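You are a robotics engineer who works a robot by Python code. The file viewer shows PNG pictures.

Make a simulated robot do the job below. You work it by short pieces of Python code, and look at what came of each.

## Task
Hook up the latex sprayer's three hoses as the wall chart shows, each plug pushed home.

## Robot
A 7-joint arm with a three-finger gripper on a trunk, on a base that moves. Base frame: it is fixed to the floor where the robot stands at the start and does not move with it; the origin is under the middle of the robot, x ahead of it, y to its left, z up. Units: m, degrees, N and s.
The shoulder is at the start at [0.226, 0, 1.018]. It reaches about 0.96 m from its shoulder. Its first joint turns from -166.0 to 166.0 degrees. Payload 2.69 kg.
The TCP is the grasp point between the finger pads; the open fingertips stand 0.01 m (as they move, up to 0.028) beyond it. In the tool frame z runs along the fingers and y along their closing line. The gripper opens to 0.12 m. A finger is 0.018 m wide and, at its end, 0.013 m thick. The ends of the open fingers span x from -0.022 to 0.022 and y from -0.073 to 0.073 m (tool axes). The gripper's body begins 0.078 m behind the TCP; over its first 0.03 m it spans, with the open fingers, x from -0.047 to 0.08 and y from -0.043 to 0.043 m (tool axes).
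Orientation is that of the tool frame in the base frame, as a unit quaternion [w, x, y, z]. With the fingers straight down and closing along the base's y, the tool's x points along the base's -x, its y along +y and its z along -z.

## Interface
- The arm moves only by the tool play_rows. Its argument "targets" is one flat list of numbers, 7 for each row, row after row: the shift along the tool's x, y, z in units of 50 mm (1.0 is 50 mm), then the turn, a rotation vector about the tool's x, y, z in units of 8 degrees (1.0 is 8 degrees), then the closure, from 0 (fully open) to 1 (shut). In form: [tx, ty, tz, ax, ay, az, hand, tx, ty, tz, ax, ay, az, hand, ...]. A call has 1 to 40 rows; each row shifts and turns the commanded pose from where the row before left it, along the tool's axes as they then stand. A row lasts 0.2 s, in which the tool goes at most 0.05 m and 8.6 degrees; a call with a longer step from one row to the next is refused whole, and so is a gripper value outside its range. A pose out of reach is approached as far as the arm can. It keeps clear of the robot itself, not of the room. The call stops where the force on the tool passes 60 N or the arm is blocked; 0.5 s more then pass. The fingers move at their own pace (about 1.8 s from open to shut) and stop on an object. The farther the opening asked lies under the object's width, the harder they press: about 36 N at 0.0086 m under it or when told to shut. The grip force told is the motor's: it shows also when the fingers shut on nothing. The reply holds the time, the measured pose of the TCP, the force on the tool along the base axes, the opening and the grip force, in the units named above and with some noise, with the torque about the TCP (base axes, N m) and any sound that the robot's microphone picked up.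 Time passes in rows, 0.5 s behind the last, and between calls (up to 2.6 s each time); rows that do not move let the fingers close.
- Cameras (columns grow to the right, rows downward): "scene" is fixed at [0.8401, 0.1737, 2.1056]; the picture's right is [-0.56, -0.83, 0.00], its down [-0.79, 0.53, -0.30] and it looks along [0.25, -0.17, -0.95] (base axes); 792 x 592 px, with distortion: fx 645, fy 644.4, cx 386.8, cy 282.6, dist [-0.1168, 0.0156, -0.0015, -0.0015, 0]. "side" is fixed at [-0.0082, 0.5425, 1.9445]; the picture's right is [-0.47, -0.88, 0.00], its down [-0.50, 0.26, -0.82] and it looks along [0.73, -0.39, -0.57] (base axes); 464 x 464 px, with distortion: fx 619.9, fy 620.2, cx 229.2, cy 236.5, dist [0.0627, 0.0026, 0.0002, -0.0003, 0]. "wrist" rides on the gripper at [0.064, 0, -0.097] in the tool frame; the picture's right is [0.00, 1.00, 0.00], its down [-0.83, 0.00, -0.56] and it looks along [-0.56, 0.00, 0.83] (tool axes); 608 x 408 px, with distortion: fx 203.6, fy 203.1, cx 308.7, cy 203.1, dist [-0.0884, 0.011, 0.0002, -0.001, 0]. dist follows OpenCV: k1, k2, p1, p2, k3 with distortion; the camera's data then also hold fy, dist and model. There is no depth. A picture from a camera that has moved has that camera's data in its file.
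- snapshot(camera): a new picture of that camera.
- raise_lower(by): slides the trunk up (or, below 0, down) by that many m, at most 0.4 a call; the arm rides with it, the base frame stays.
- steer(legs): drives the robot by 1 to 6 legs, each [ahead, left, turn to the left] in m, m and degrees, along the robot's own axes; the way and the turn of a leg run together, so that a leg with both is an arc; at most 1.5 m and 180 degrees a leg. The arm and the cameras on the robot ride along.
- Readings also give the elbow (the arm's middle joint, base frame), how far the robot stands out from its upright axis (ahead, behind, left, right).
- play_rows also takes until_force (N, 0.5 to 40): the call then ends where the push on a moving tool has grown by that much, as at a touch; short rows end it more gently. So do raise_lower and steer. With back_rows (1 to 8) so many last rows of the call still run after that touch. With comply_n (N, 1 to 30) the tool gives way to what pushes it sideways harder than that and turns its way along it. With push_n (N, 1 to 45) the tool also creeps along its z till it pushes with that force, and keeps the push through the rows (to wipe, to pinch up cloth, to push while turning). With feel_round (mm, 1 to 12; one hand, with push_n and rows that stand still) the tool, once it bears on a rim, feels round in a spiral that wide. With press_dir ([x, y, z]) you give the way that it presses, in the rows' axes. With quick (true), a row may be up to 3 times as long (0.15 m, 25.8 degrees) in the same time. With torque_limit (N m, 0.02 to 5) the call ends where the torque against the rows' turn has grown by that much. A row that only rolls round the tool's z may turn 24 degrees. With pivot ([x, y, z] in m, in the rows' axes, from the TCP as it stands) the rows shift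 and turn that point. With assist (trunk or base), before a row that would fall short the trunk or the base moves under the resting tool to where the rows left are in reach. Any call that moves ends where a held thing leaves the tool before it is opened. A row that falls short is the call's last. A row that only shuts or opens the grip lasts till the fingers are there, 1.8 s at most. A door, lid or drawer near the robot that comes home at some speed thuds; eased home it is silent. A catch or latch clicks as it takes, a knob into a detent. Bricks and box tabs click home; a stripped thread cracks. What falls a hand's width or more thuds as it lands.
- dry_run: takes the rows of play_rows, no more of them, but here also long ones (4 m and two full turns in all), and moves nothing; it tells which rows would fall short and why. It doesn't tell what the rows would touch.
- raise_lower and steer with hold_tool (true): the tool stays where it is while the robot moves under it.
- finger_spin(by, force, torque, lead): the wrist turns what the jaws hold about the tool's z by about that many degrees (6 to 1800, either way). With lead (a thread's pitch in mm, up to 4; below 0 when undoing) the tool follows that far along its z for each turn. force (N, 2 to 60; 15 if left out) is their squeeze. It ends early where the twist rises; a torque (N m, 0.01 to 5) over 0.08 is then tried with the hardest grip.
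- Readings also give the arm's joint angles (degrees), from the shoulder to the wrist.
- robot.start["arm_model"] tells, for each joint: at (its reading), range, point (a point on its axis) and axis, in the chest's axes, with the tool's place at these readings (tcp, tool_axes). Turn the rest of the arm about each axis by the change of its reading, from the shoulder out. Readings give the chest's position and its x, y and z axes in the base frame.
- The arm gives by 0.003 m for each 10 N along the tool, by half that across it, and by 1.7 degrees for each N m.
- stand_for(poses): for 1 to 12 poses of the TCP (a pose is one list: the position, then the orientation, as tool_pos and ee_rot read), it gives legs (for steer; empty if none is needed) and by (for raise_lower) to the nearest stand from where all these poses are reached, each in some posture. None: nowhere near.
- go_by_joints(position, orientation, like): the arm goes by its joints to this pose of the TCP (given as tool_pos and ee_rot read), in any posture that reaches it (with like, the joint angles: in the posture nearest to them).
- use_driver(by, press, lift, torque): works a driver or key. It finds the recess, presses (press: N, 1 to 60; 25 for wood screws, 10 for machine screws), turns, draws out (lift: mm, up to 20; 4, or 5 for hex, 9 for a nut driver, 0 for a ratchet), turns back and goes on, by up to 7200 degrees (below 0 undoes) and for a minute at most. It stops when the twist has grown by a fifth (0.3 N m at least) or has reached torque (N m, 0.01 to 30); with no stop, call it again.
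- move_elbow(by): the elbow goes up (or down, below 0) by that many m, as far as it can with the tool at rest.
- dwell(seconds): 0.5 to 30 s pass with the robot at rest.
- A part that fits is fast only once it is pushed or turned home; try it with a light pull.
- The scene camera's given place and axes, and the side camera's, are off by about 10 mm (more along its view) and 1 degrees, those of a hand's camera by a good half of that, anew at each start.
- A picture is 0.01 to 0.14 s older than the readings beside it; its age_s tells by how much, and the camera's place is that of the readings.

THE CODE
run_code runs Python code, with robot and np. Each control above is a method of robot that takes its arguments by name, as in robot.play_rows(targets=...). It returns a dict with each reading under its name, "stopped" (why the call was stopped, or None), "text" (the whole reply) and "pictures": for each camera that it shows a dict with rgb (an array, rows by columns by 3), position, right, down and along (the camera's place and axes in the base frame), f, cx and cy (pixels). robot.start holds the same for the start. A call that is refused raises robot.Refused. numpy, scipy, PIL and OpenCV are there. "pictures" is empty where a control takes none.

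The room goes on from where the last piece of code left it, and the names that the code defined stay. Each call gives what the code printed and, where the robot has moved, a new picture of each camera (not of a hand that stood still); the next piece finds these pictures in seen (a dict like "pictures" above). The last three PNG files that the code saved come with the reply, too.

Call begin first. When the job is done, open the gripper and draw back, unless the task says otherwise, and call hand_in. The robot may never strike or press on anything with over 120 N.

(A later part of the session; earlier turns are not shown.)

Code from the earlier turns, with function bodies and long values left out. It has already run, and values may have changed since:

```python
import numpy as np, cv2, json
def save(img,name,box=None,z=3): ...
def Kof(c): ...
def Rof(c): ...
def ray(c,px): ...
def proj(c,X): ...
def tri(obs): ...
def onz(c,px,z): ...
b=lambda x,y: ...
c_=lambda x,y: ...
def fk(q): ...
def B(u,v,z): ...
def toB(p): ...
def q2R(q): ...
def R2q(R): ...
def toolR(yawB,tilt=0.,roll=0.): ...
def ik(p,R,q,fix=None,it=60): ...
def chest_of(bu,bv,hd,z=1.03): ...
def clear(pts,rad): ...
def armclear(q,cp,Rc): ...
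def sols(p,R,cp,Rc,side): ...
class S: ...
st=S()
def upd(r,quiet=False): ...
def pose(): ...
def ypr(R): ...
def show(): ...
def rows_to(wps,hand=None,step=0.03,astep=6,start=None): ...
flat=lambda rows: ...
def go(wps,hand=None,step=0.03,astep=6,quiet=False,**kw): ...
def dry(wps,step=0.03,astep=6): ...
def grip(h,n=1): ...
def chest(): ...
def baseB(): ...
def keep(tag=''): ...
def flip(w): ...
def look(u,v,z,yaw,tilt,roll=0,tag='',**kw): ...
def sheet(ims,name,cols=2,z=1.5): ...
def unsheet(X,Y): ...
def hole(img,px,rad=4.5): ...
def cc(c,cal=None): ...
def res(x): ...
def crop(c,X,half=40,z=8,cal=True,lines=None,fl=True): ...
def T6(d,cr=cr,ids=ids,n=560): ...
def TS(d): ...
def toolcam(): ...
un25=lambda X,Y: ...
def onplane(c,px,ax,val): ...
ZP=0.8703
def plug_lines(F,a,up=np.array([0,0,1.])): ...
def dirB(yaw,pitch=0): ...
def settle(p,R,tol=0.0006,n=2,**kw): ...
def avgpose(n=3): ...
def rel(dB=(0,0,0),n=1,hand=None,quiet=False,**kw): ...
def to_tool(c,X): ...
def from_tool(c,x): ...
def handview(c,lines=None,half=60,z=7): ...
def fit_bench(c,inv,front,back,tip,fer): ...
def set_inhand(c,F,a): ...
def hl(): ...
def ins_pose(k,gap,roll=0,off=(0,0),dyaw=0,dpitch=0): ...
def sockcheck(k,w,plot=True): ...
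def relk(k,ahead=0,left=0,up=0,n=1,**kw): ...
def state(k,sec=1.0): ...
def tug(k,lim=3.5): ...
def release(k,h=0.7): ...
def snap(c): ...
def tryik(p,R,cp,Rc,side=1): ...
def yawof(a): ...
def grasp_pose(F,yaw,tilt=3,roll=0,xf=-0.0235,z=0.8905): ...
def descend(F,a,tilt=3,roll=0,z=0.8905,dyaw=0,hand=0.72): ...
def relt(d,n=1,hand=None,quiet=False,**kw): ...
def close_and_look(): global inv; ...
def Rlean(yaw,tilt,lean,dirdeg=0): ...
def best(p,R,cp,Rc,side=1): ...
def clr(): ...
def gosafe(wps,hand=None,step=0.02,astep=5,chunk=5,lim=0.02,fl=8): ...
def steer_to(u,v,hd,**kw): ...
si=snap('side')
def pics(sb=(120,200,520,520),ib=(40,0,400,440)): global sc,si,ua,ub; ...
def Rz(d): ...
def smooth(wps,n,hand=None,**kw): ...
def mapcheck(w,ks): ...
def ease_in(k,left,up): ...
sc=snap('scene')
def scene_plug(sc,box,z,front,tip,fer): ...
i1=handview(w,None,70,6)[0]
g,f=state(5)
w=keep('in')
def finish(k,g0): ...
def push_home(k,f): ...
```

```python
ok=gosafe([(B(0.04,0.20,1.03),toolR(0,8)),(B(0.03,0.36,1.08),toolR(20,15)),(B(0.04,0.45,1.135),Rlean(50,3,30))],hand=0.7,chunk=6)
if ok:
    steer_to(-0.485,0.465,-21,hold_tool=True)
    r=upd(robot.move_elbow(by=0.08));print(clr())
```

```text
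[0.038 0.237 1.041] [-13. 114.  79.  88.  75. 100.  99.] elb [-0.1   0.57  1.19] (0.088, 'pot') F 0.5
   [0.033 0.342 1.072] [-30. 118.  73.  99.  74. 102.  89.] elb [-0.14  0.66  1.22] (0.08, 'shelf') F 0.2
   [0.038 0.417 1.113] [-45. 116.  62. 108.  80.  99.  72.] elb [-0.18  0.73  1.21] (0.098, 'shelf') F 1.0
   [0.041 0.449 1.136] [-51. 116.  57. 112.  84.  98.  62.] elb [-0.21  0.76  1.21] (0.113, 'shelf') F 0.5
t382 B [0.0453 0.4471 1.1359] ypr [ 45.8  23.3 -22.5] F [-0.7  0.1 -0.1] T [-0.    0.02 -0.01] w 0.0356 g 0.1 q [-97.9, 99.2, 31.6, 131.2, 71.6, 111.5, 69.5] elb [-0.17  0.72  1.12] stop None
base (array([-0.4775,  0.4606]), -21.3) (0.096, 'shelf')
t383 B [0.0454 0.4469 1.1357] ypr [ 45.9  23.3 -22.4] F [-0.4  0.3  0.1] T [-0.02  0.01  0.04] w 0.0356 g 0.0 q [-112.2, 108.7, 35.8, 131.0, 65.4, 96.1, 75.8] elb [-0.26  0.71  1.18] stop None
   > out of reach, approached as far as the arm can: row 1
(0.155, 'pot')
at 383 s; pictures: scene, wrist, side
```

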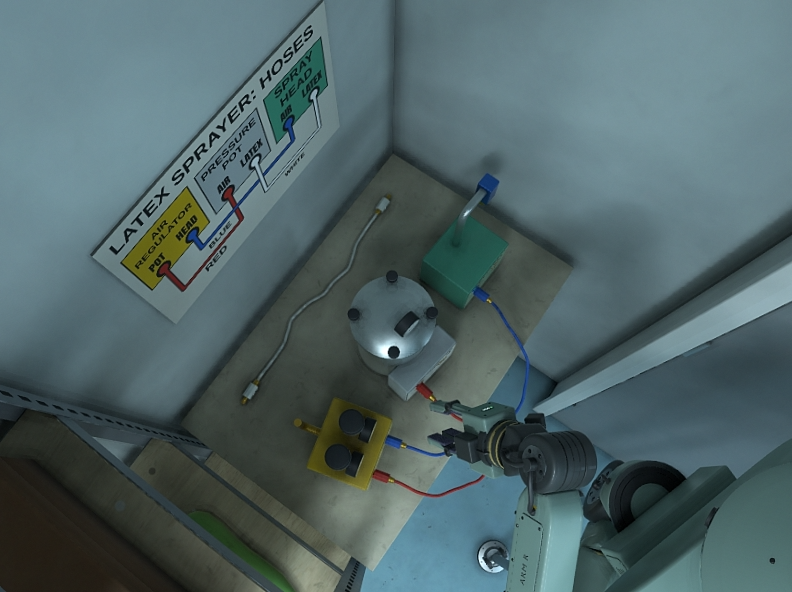

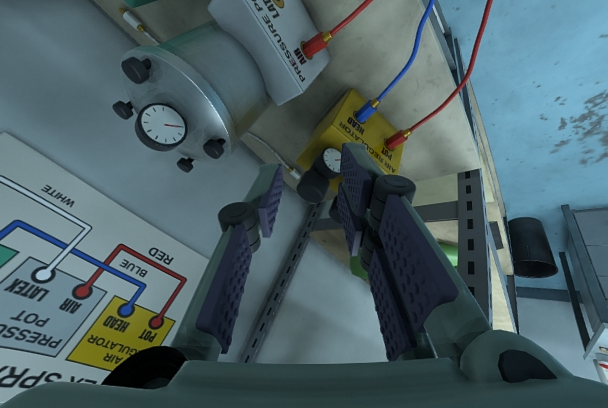

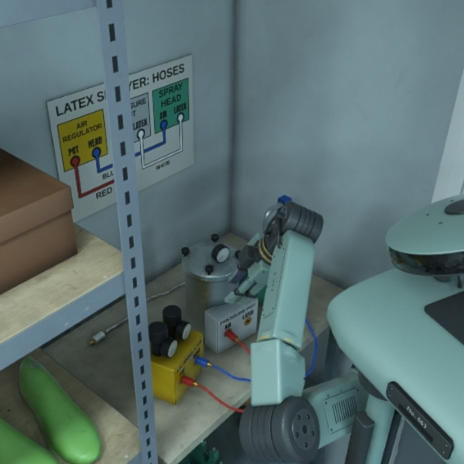

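```python
F=B(0.3775,0.593,ZP);a=dirB(92.5)
pg,Rg,zz=grasp_pose(F,92.5,3,-3)
ok=gosafe([(B(0.17,0.53,1.14),Rlean(80,3,30)),(B(0.32,0.555,1.11),Rlean(90,3,18)),(pg+[0,0,0.14],Rlean(92,3,8))],chunk=4,lim=0.015)
if ok:
    r=upd(robot.move_elbow(by=0.05));print(clr())
    ok=gosafe([(pg+[0,0,0.04],Rg)],chunk=3,lim=0.012)
    avgpose(2);show()
    w=keep('wh1')
    a1,inv=crop(w,F-a*0.012,50,8,lines=plug_lines(F,a));a2,_=crop(w,F-a*0.012,50,8)
    sheet([a2,a1],'a.png',2,1)
```

```text
[0.108 0.488 1.137] [-111.  110.   46.  122.   72.   92.   70.] elb [-0.24  0.71  1.18] (0.12, 'shelf') F 0.8
   [0.171 0.528 1.141] [-105.  109.   52.  111.   78.   92.   63.] elb [-0.21  0.71  1.17] (0.074, 'shelf') F 0.7
   [0.244 0.54  1.126] [-94. 112.  63.  95.  79.  94.  65.] elb [-0.14  0.68  1.18] (0.044, 'shelf') F 0.3
   [0.319 0.553 1.111] [-79. 113.  72.  73.  81.  97.  69.] elb [-0.07  0.64  1.19] (0.044, 'shelf') F 0.2
   [0.359 0.562 1.056] [-70. 110.  80.  60.  83.  98.  75.] elb [-0.02  0.61  1.16] (0.059, 'shelf') F 0.5
   [0.38  0.569 1.03 ] [-64. 108.  83.  50.  84. 100.  78.] elb [0.   0.58 1.15] (0.041, 'back') F 0.9
t391 B [0.3801 0.5688 1.0303] ypr [91.9  2.6 -8.3] F [ 0.2 -0.7  0.3] T [0.03 0.01 0.02] w 0.0356 g 0.0 q [-63.1, 118.9, 105.8, 50.3, 62.0, 89.4, 81.6] elb [-0.01  0.57  1.2 ] stop None
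(0.042, 'back')
   [0.38  0.567 0.972] [-64. 112. 101.  53.  70.  91.  78.] elb [0.   0.58 1.16] (0.035, 'back') F 0.2
   [0.38  0.568 0.932] [-63. 109. 102.  53.  71.  90.  78.] elb [0.01 0.58 1.14] (0.03, 'back') F 0.8
t394 B [0.3803 0.569  0.9326] ypr [92.2  3.2 -2.6] F [-0.7 -1.   0.1] T [ 0.02 -0.01 -0.02] w 0.0356 g 0.1 q [-63.0, 108.7, 102.4, 52.6, 71.3, 89.8, 78.4] elb [0.01 0.58 1.14] stop None
   > mean force: [0.05, 0.53, 0.19]
at 394 s; pictures: scene, wrist, side, a.png
```

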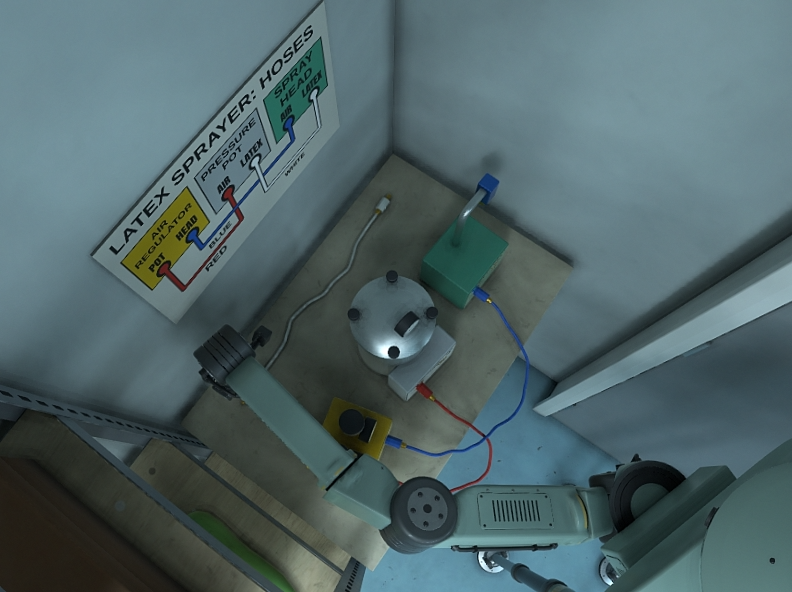

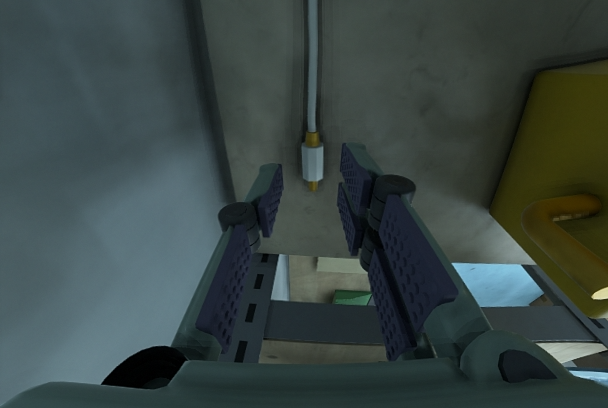

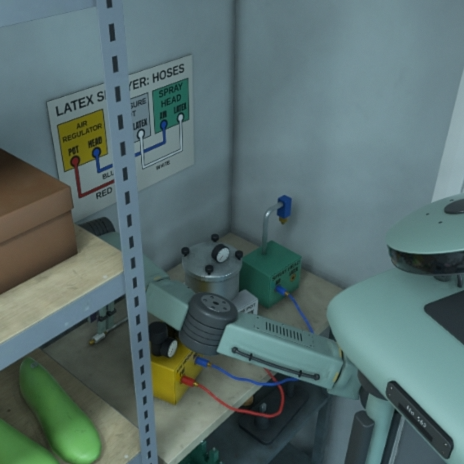

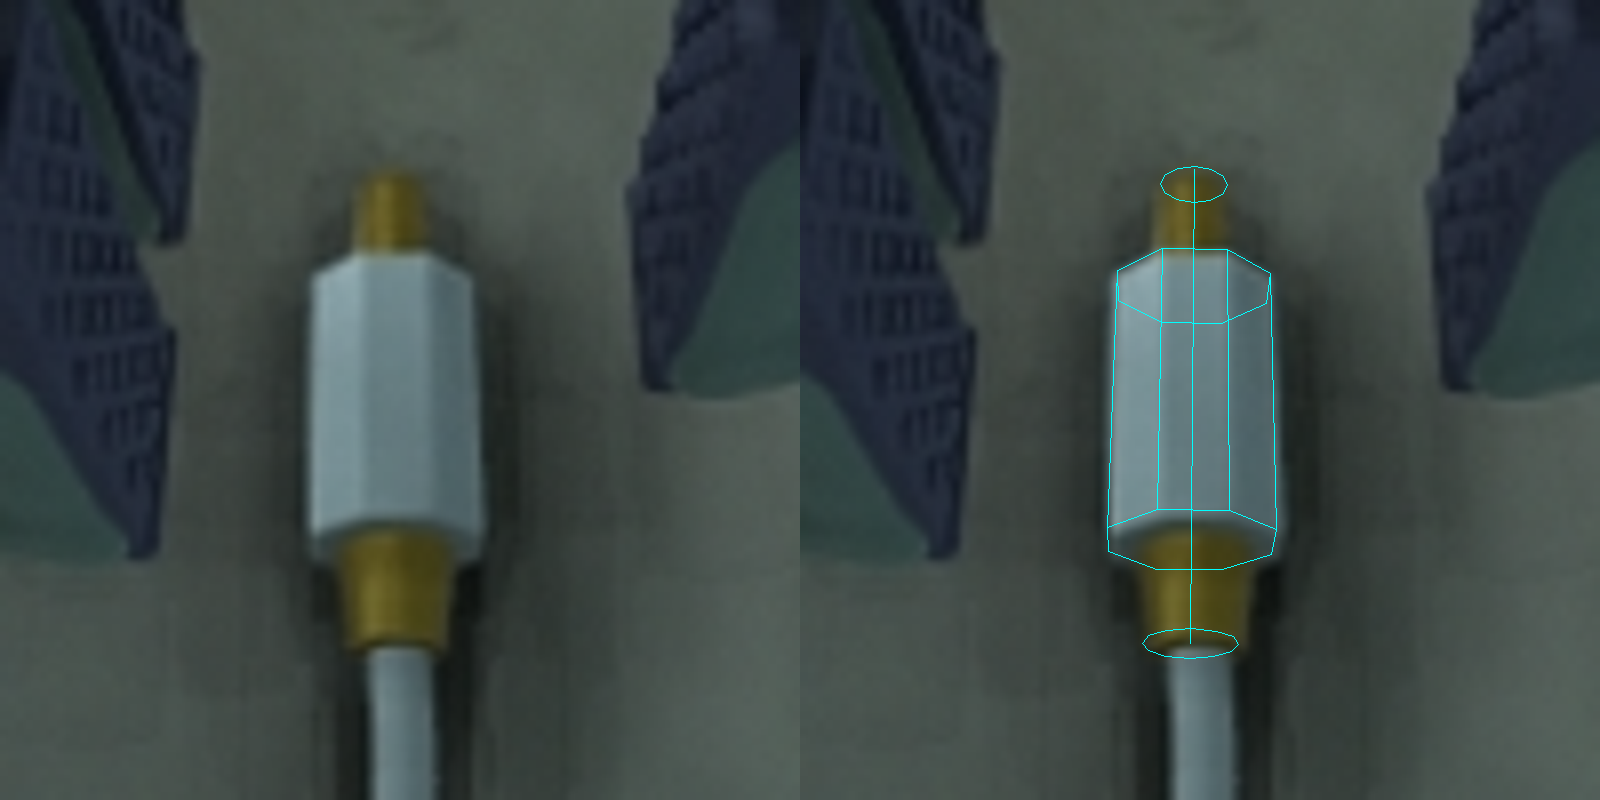

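```python
F,a=fit_bench(w,inv,(393,252),(397,515),(390,192),(398,648))
r=upd(robot.move_elbow(by=0.06));print(clr())
w=descend(F,a,roll=-2,z=0.891);print(clr())
REF=plug_lines(np.array([-0.0228,0.002,0.0215]),np.array([-0.9987,0.007,0.05]),np.array([0,0,-1.]))
a1,inv=handview(w,REF);sheet([a1],'a.png',1,1)
```

```text
F [0.3775 0.5923 0.8703] yaw 93.78774041029291 len 0.028050019211656476
t395 B [0.3804 0.5688 0.9326] ypr [92.2  3.2 -2.6] F [ 0.1 -0.  -1.1] T [ 0.02 -0.04  0.01] w 0.0356 g 0.0 q [-55.1, 121.5, 135.9, 52.6, 40.3, 77.8, 86.7] elb [0.01 0.54 1.2 ] stop None
(0.03, 'back')
t399 B [0.3799 0.5653 0.8893] ypr [93.9  3.1 -1.7] F [-0.8 -0.2  1.6] T [-0.08  0.05  0.  ] w 0.0331 g 0.1 q [-60.6, 111.6, 117.3, 54.3, 59.8, 81.5, 78.1] elb [0.01 0.57 1.15] stop None
   > joints allow a turn about the tool's z of: [90.0, -260.0]
F in tool [-0.0236  0.0008  0.0219]
(0.026, 'back')
at 400 s; pictures: scene, wrist, side, a.png
```

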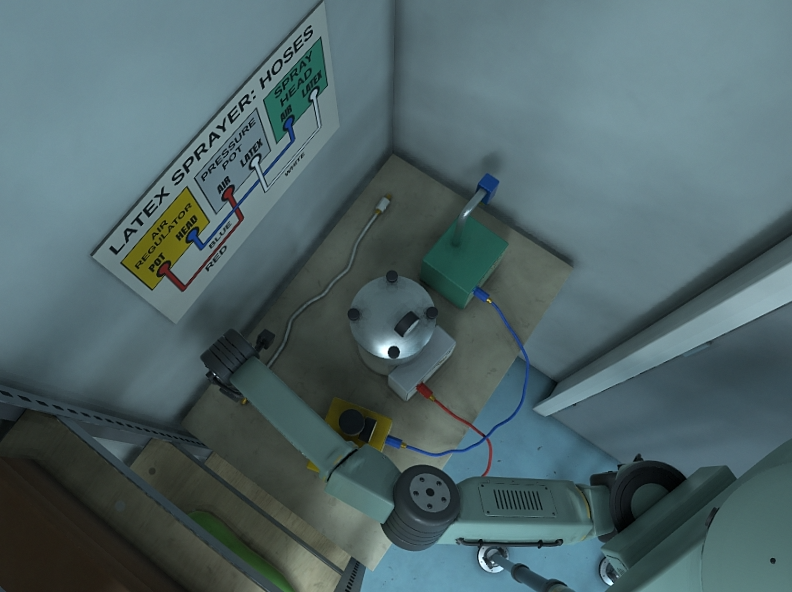

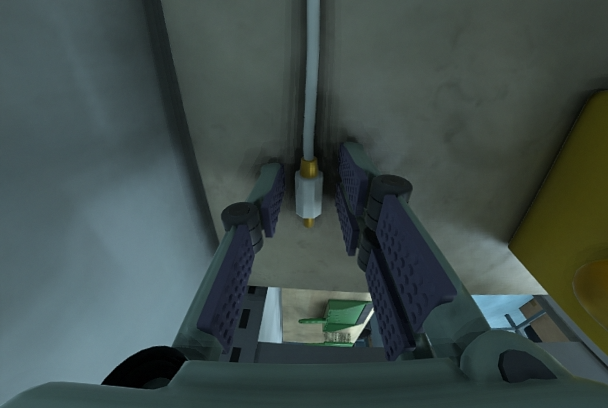

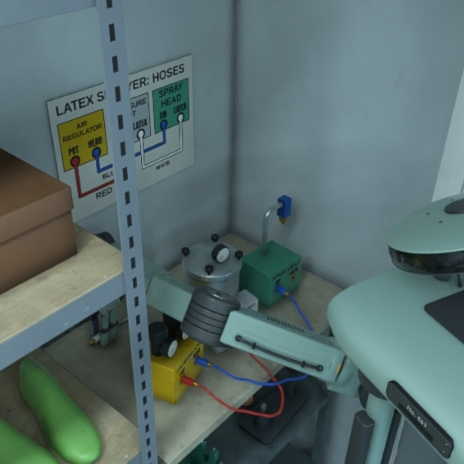

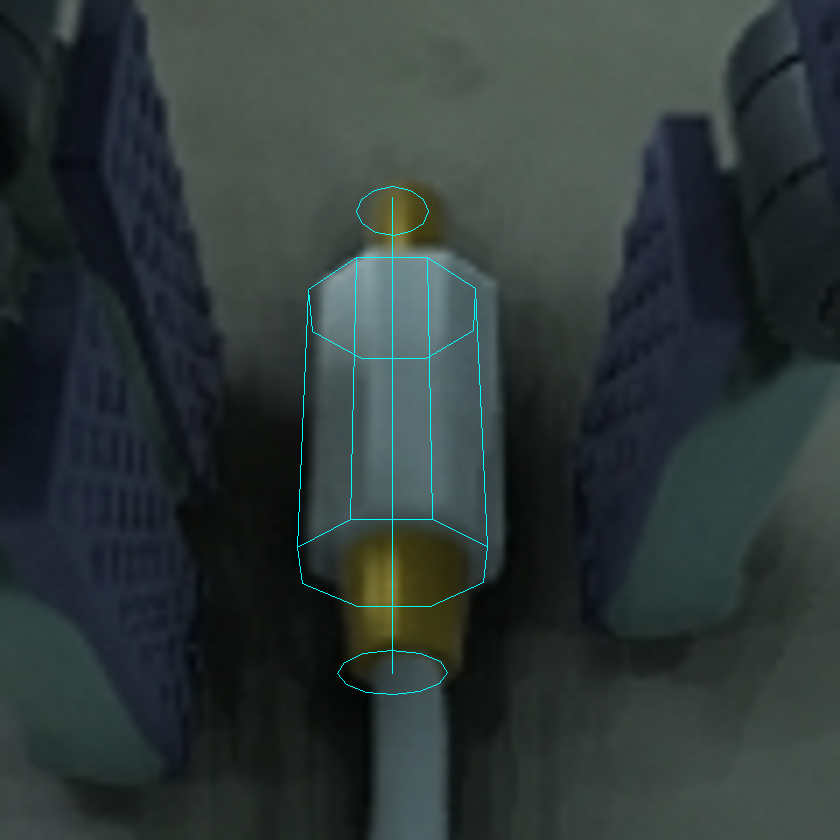

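```python
relt((0.0,-0.001,-0.001))
wc=close_and_look()
```

```text
t401 B [0.3811 0.5664 0.891 ] ypr [93.8  3.1 -1.4] F [-0.6  0.   1.8] T [-0.05  0.04 -0.02] w 0.0331 g 0.6 q [-60.3, 111.4, 117.3, 53.5, 59.8, 81.8, 78.5] elb [0.01 0.57 1.15] stop None
   > joints allow a turn about the tool's z of: [90.0, -260.0]
t401 B [0.3811 0.5664 0.8909] ypr [93.8  3.1 -1.4] F [-0.3  0.3 -0.4] T [-0.01 -0.04  0.  ] w 0.0189 g 0.1 q [-60.3, 111.4, 117.3, 53.5, 59.8, 81.8, 78.5] elb [0.01 0.57 1.15] stop None
   > mean force: [-0.07, -0.37, 0.24]
   > joints allow a turn about the tool's z of: [90.0, -260.0]
t403 B [0.3811 0.5664 0.891 ] ypr [93.8  3.1 -1.4] F [0.2 0.2 0.4] T [-0.04  0.01  0.  ] w 0.0165 g 35.3 q [-60.3, 111.4, 117.3, 53.5, 59.8, 81.7, 78.5] elb [0.01 0.57 1.15] stop None
   > mean force: [-0.14, 0.14, -0.05]
   > joints allow a turn about the tool's z of: [90.0, -260.0]
at 404 s; pictures: scene, wrist, side, a.png
```

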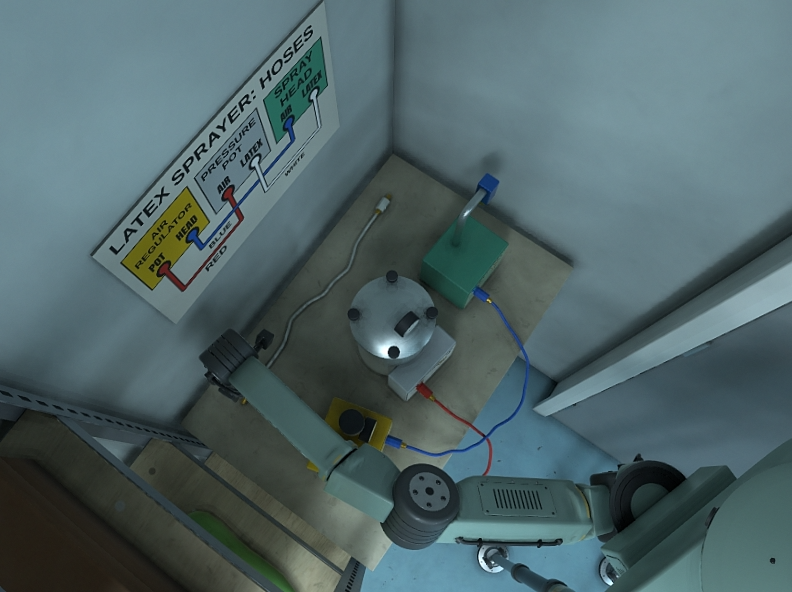

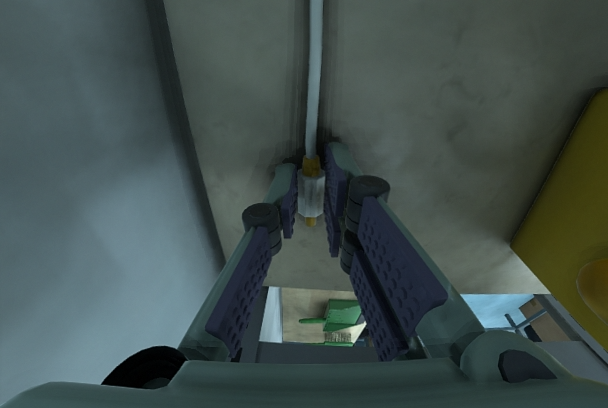

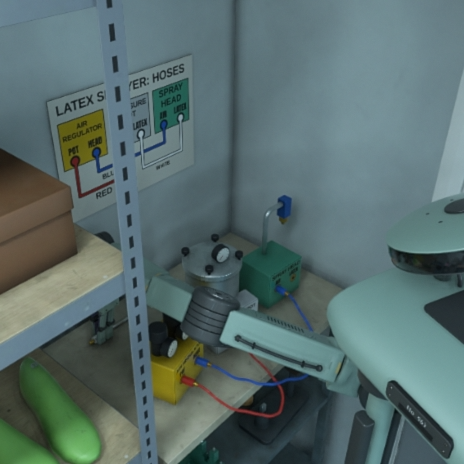

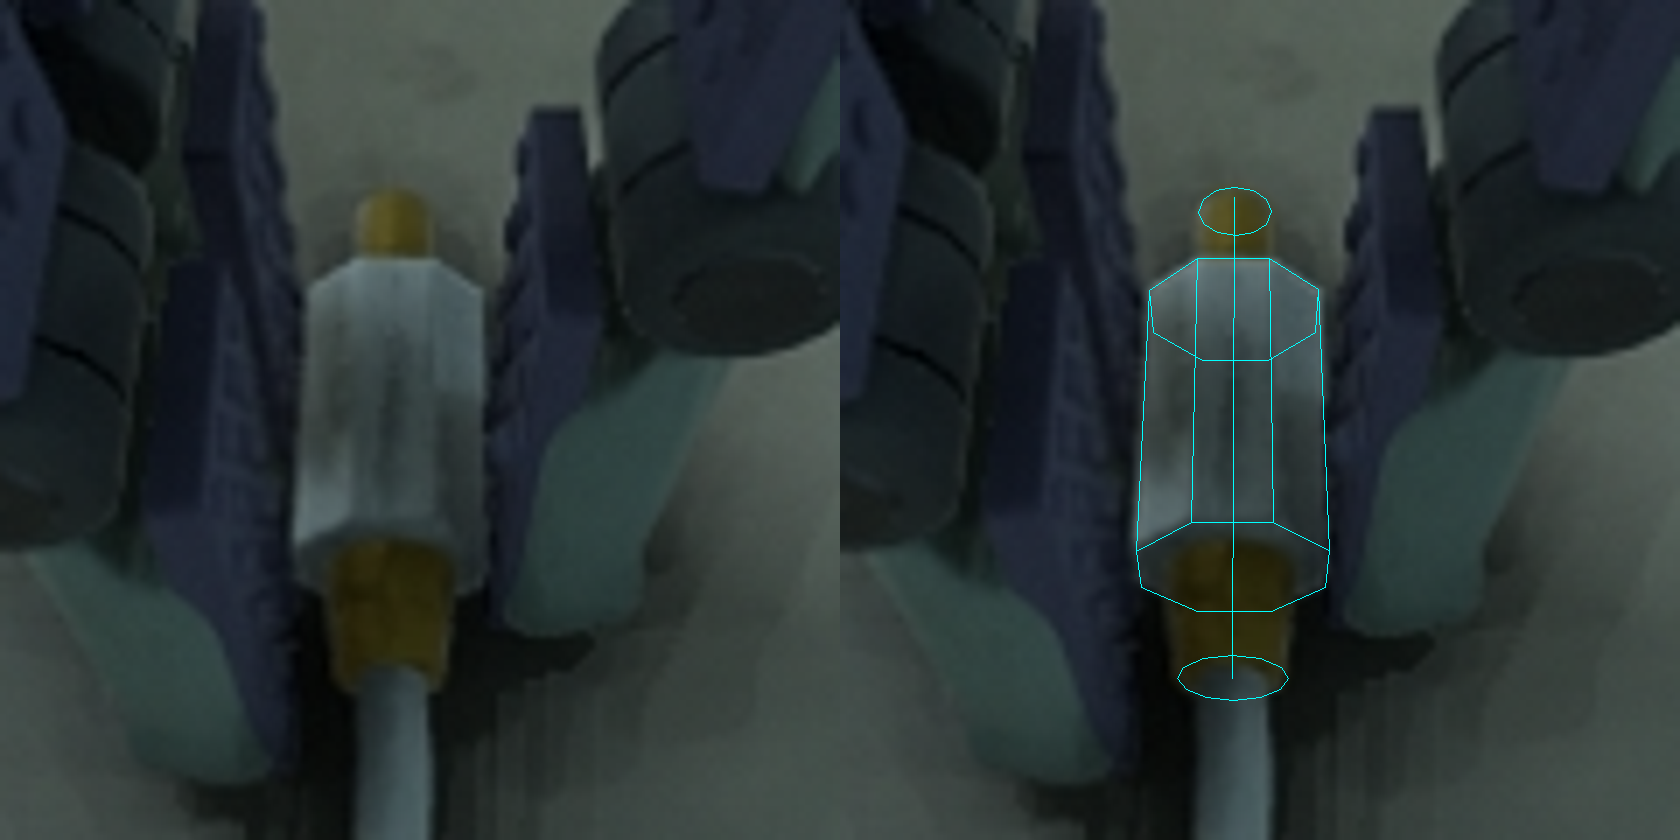

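```python
Fh,ah=fit_bench(wc,inv,(395,258),(393,523),(394,210),(392,679));set_inhand(wc,Fh,ah)
lift=[(B(0.372,0.565,0.97),Rlean(92,3,5)),(B(0.355,0.56,1.08),Rlean(90,3,15)),(B(0.34,0.56,1.25),Rlean(90,10,45)),(B(0.335,0.56,1.42),Rlean(90,15,70))]
ok=gosafe(lift,chunk=5,lim=0.015,fl=4)
if ok: smooth([(B(0.32,0.55,1.56),Rlean(90,15,92))],20)
r=upd(robot.dwell(seconds=6))
pics((120,200,520,520),(40,0,400,440))
```

```text
F [0.3777 0.5922 0.8703] yaw 94.08751366413001 len 0.028117290470763737
in hand [-0.022   0.0018  0.0212] [-0.9987  0.0032  0.0517]
   [0.369 0.568 0.985] [-68. 113.  97.  59.  71.  90.  77.] elb [-0.01  0.6   1.17] (0.05, 'back') F 0.3
   [0.353 0.56  1.079] [-73. 114.  81.  64.  79.  95.  74.] elb [-0.04  0.62  1.18] (0.055, 'shelf') F 0.6
   [0.342 0.561 1.171] [-80. 114.  65.  75.  91.  92.  66.] elb [-0.07  0.64  1.19] (0.047, 'shelf') F 0.8
   [0.335 0.561 1.268] [-82. 113.  54.  80. 103.  90.  63.] elb [-0.08  0.65  1.19] (0.049, 'shelf') F 1.5
   [0.332 0.56  1.361] [-78. 114.  44.  78. 115.  89.  62.] elb [-0.07  0.63  1.2 ] (0.052, 'shelf') F 2.0
   [0.331 0.563 1.418] [-76. 115.  41.  75. 123.  86.  63.] elb [-0.07  0.62  1.21] (0.058, 'shelf') F 1.2
t416 B [0.3202 0.5485 1.5608] ypr [ -84.3 -171.   -87.8] F [-0.1 -0.5 -0.2] T [0.02 0.02 0.05] w 0.0165 g 35.9 q [-69.9, 119.7, 34.4, 66.5, 135.3, 72.6, 61.7] elb [-0.06  0.59  1.24] stop None
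   > joints allow a turn about the tool's z of: [0.0, -250.0]
(0.085, 'shelf')
t422 B [0.3202 0.5488 1.5607] ypr [ -84.3 -171.   -87.8] F [-0.  -0.1 -0.1] T [0.04 0.04 0.01] w 0.0165 g 35.7 q [-69.9, 119.7, 34.4, 66.5, 135.3, 72.6, 61.7] elb [-0.06  0.59  1.24] stop None
   > mean force: [-0.04, -0.03, -0.53]
at 422 s; pictures: scene, wrist, side, a.png, b.png
```

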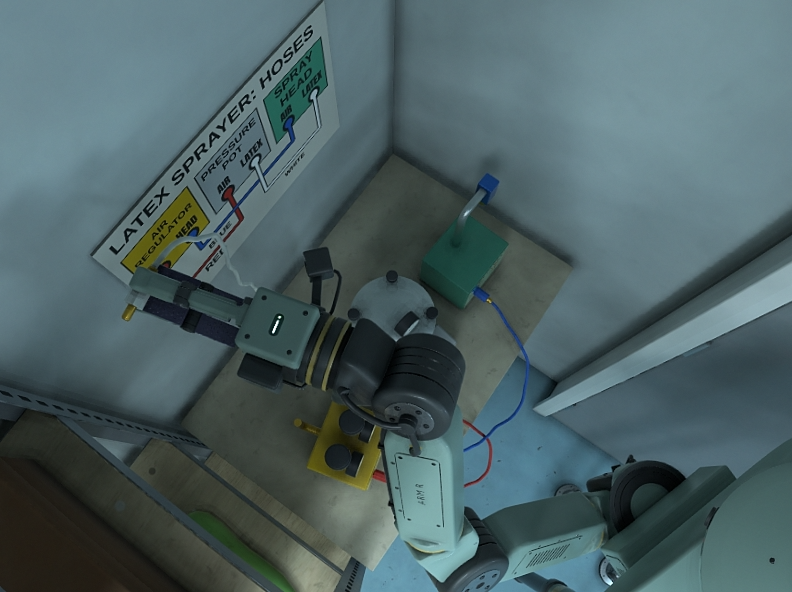

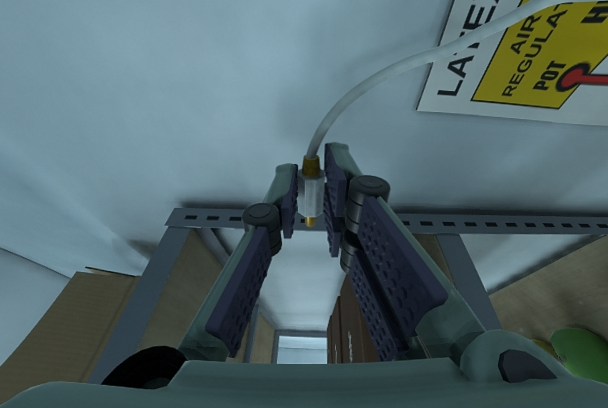

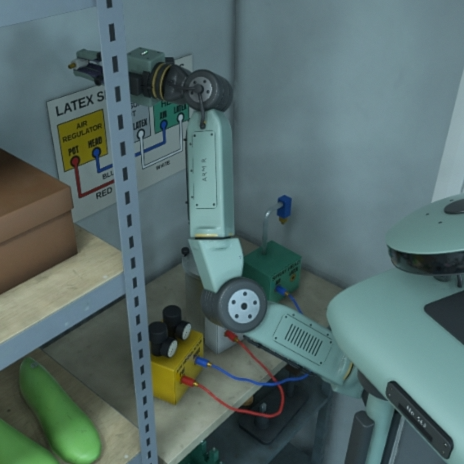

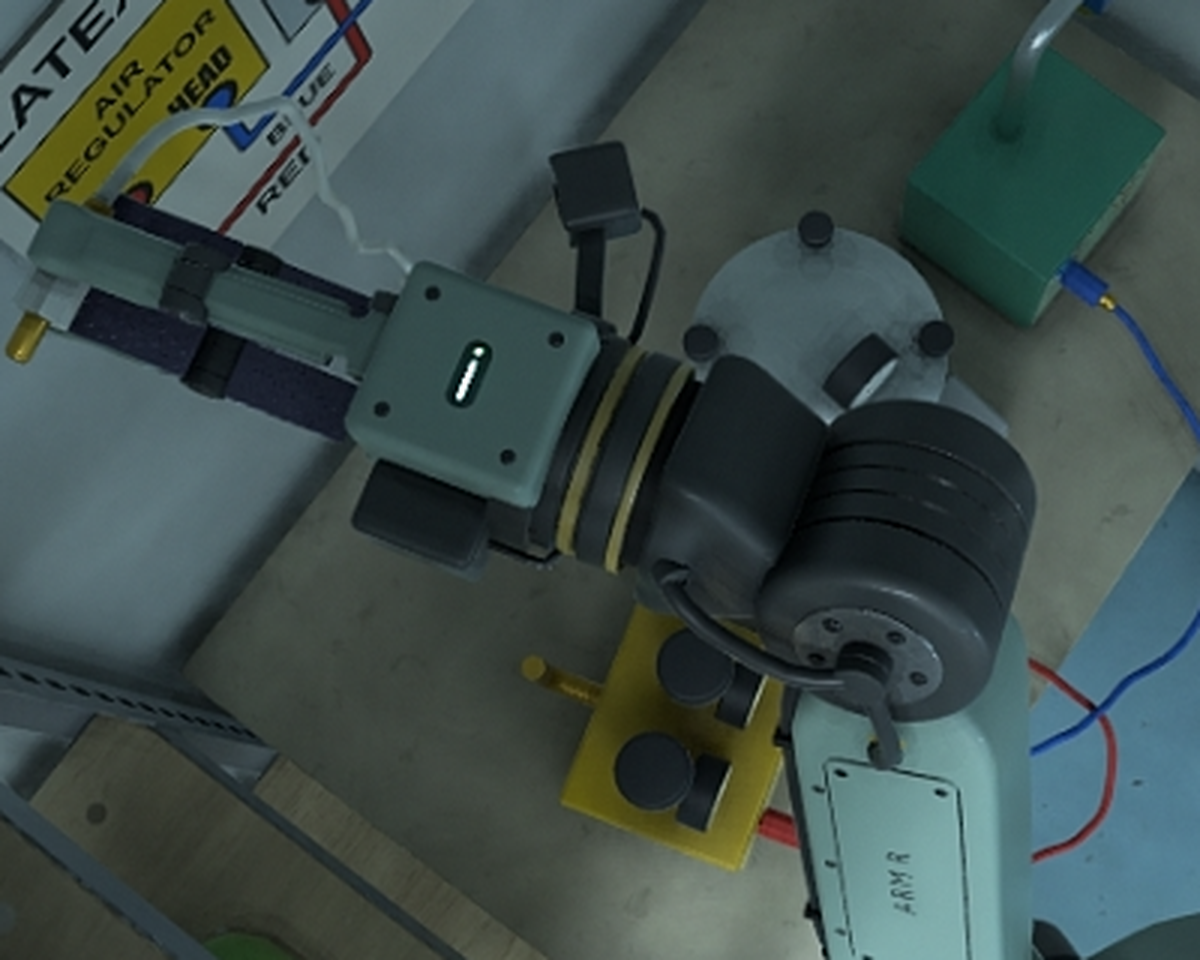

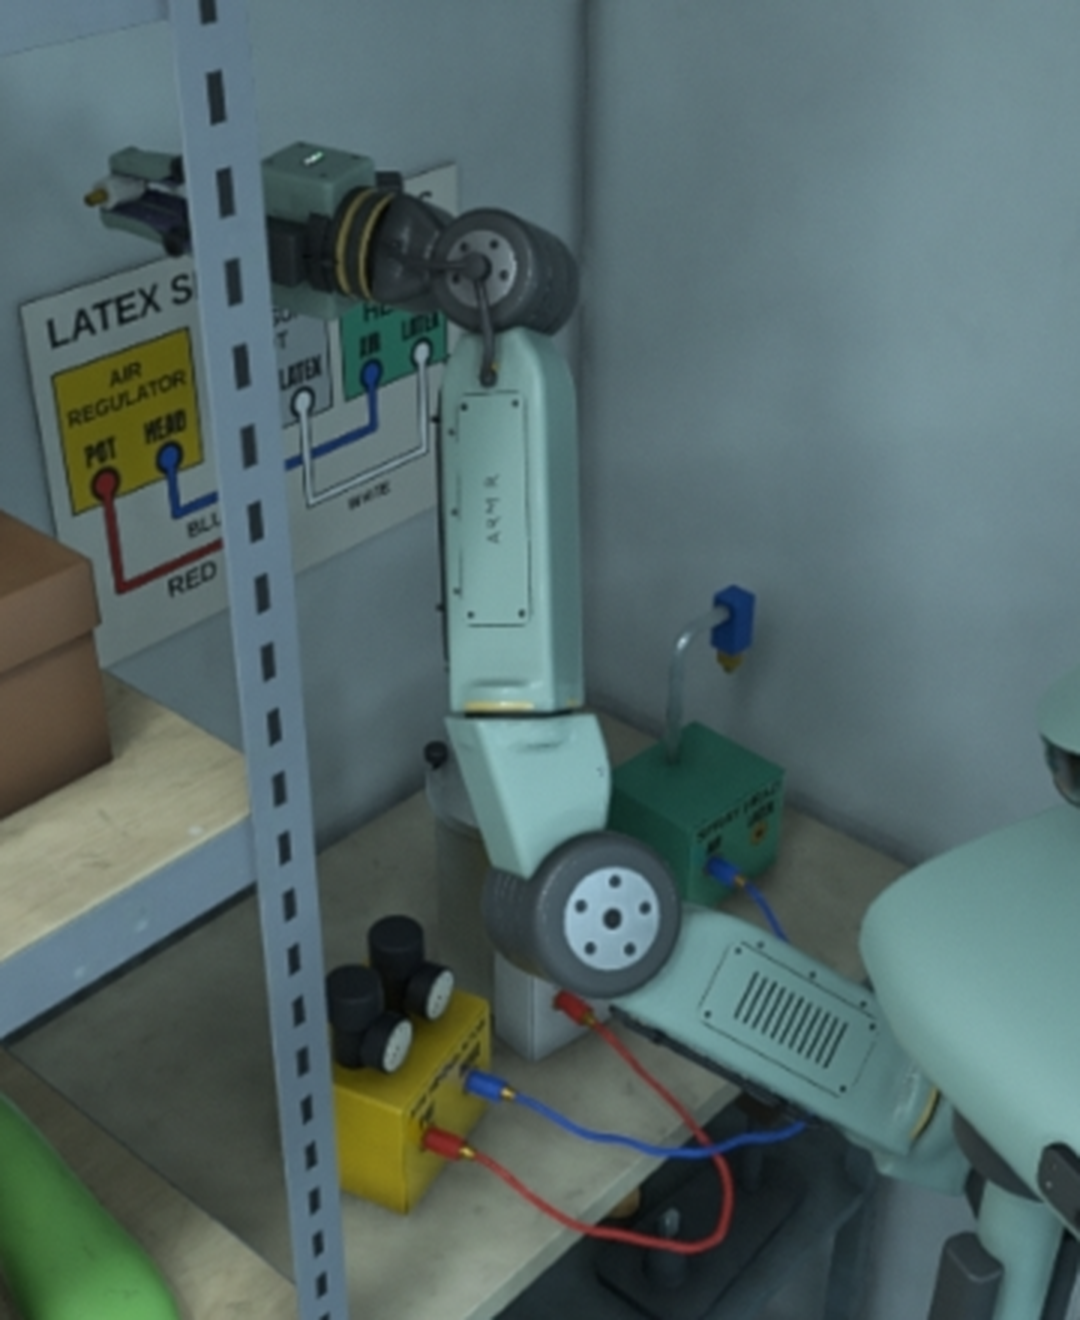

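```python
steer_to(-0.76,0.475,baseB()[1])
r=upd(robot.dwell(seconds=3),True)
smooth([(B(0.02,0.38,1.49),Rz(-18)@Rlean(90,15,82))],30)
r=upd(robot.dwell(seconds=20))
pics((300,200,700,560),(80,0,440,440))
```

```text
t427 B [0.0423 0.565  1.56  ] ypr [ -84.1 -170.8  -87.8] F [-0.6 -0.2 -1.8] T [0.03 0.02 0.04] w 0.0165 g 36.1 q [-69.9, 119.7, 34.5, 66.4, 135.3, 72.6, 61.8] elb [-0.34  0.6   1.24] stop None
base (array([-0.7562,  0.4766]), -21.3) (0.152, 'shelf')
t436 B [0.0207 0.3798 1.4906] ypr [ 71.6  15.2 -82. ] F [-0.4  0.1 -1. ] T [ 0.01  0.03 -0.01] w 0.0165 g 35.6 q [-59.8, 116.2, 33.0, 81.2, 127.0, 85.6, 58.5] elb [-0.29  0.57  1.22] stop None
   > joints allow a turn about the tool's z of: [70.0, -250.0]
(0.212, 'frame')
t456 B [0.0208 0.3799 1.4904] ypr [ 71.6  15.2 -82. ] F [-0.1  1.4 -0.1] T [0.01 0.03 0.01] w 0.0165 g 36.0 q [-59.8, 116.2, 33.0, 81.2, 127.0, 85.6, 58.5] elb [-0.29  0.57  1.22] stop None
   > mean force: [0.06, -0.05, -0.58]
at 456 s; pictures: scene, wrist, side, a.png, b.png
```

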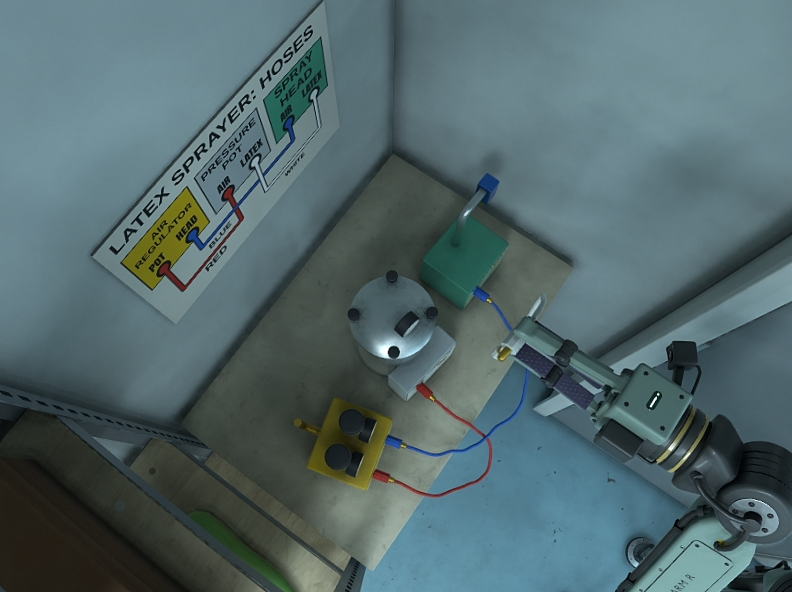

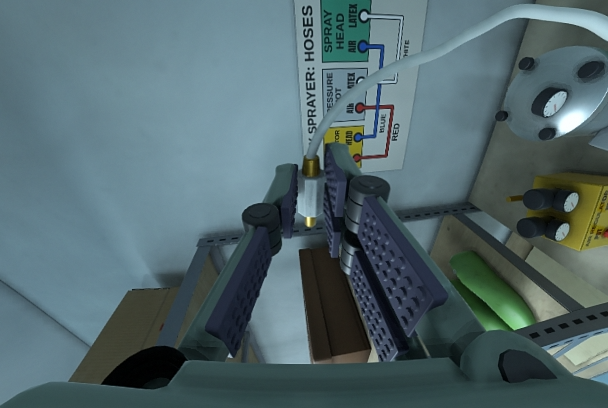

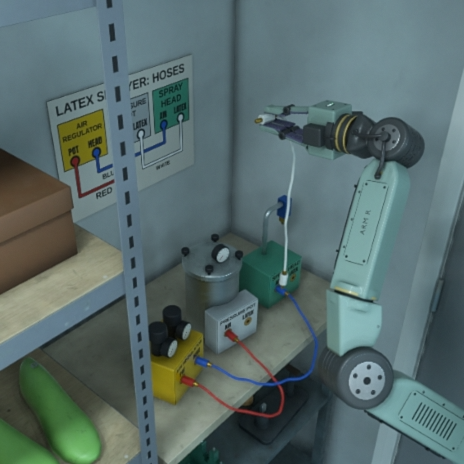

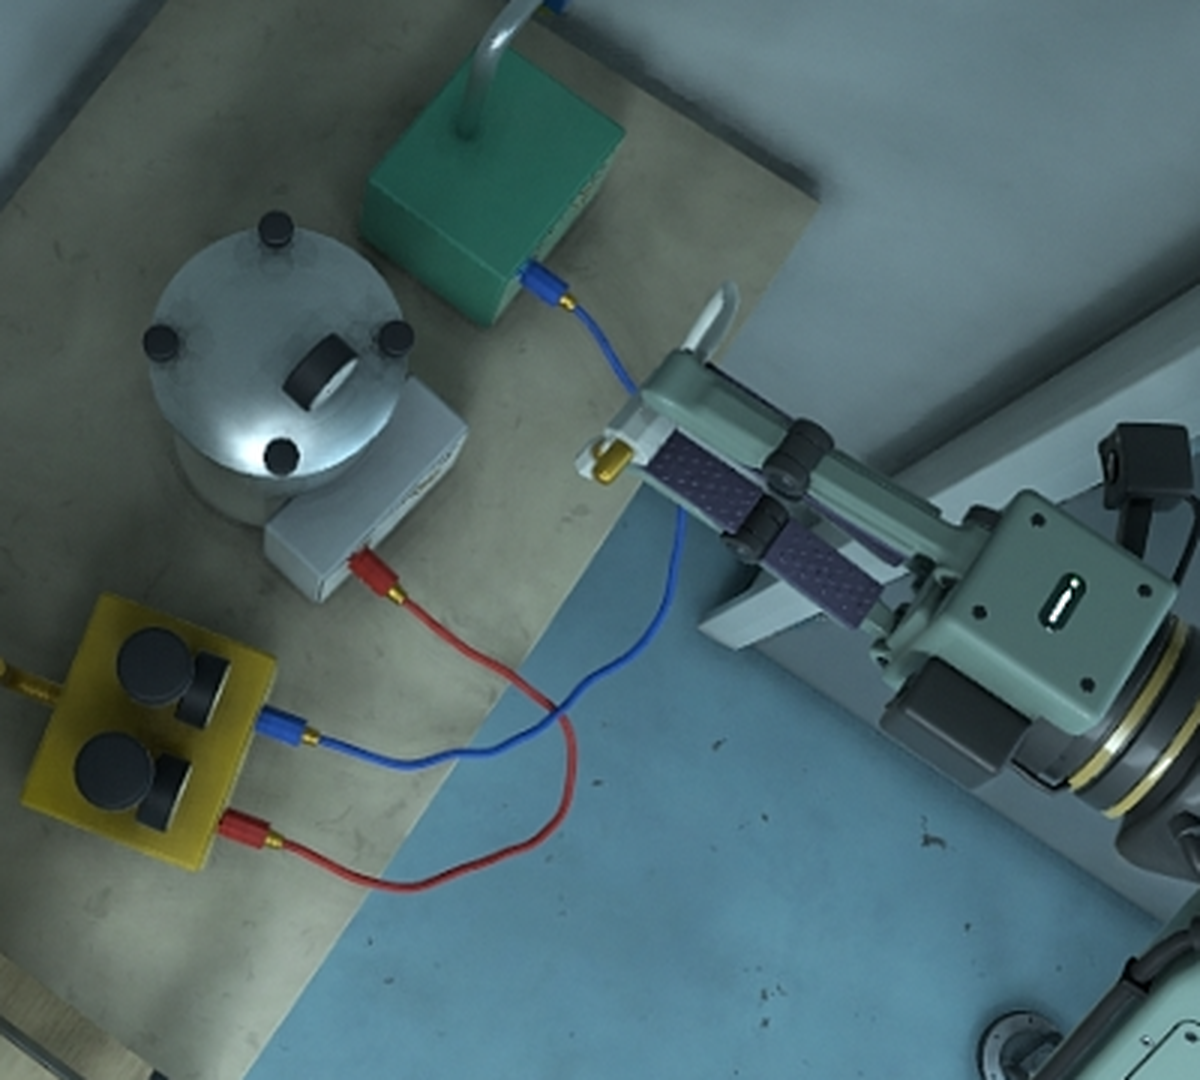

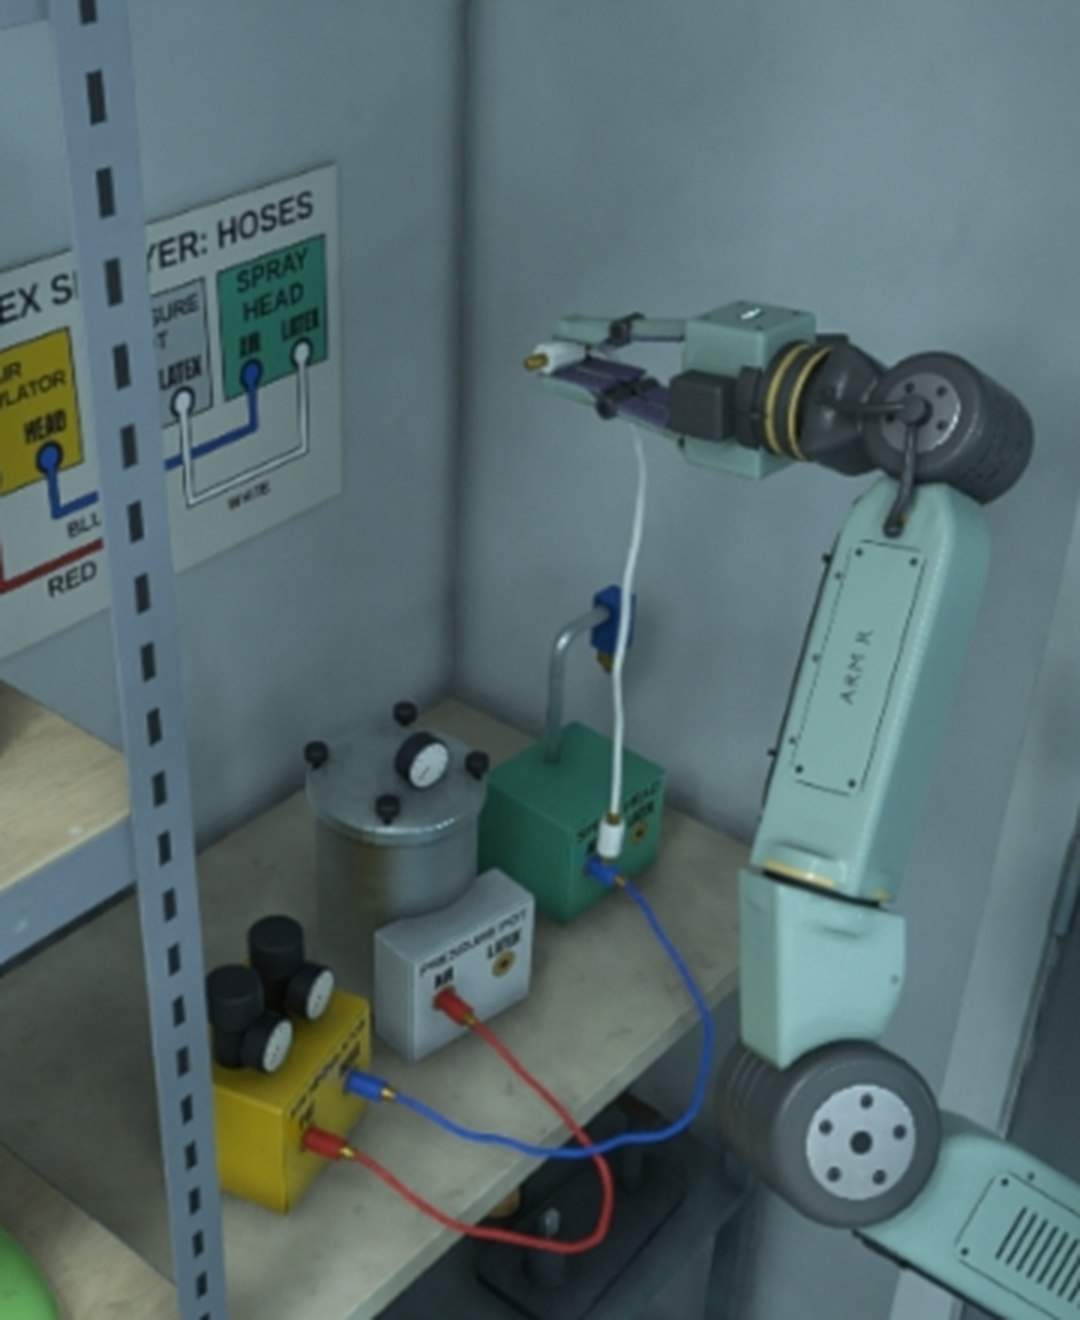

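```python
X,e=tri([(sc,ua(595,462)),(si,ub(611,840))]);off=toB(X)-toB(pose()[0]);print(toB(X),e,'rel TCP',off)
steer_to(-0.65,0.53,0,hold_tool=True)
o2=Rz(-27)@off;zt=0.862+0.029-off[2];tgt=np.array([0.102,0.088,0])-o2;print(tgt,zt)
smooth([(B(0.06,0.26,1.46),Rz(-32)@Rlean(90,15,76)),(B(tgt[0],tgt[1],zt+0.045),Rz(-45)@Rlean(90,15,66))],38)
r=upd(robot.dwell(seconds=12))
pics((380,180,700,460),(160,80,440,400))
```

```text
[0.0427 0.3037 1.0641] [0.005221480855068235, 0.00522148085506833] rel TCP [ 0.0219 -0.0762 -0.4263]
t463 B [0.0203 0.378  1.491 ] ypr [ 71.3  15.8 -82. ] F [-0.5  0.5 -1. ] T [0.04 0.   0.  ] w 0.0165 g 35.6 q [-25.9, 124.2, 33.6, 92.1, 130.9, 104.8, 43.7] elb [-0.17  0.63  1.26] stop None
base (array([-0.654 ,  0.5274]), 0.5999999999999979) (0.117, 'shelf')
[0.1171 0.1658 0.4263] 1.3172941618582854
t470 B [0.1176 0.1668 1.3623] ypr [ 45.3  14.7 -66.1] F [ 1.2 -0.2  0. ] T [ 0.01 -0.04 -0.01] w 0.0165 g 36.0 q [-2.1, 111.5, 45.8, 77.6, 126.9, 89.0, 57.7] elb [-0.1   0.52  1.19] stop None
   > joints allow a turn about the tool's z of: [120.0, -250.0]
(0.122, 'frame')
t482 B [0.1176 0.1669 1.3623] ypr [ 45.3  14.7 -66.1] F [ 0.5  0.  -0.5] T [ 0.03 -0.01 -0.02] w 0.0165 g 36.0 q [-2.1, 111.5, 45.8, 77.6, 126.9, 89.0, 57.7] elb [-0.1   0.52  1.19] stop None
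   > mean force: [-0.03, 0.0, -0.5]
at 482 s; pictures: scene, wrist, side, a.png, b.png
```

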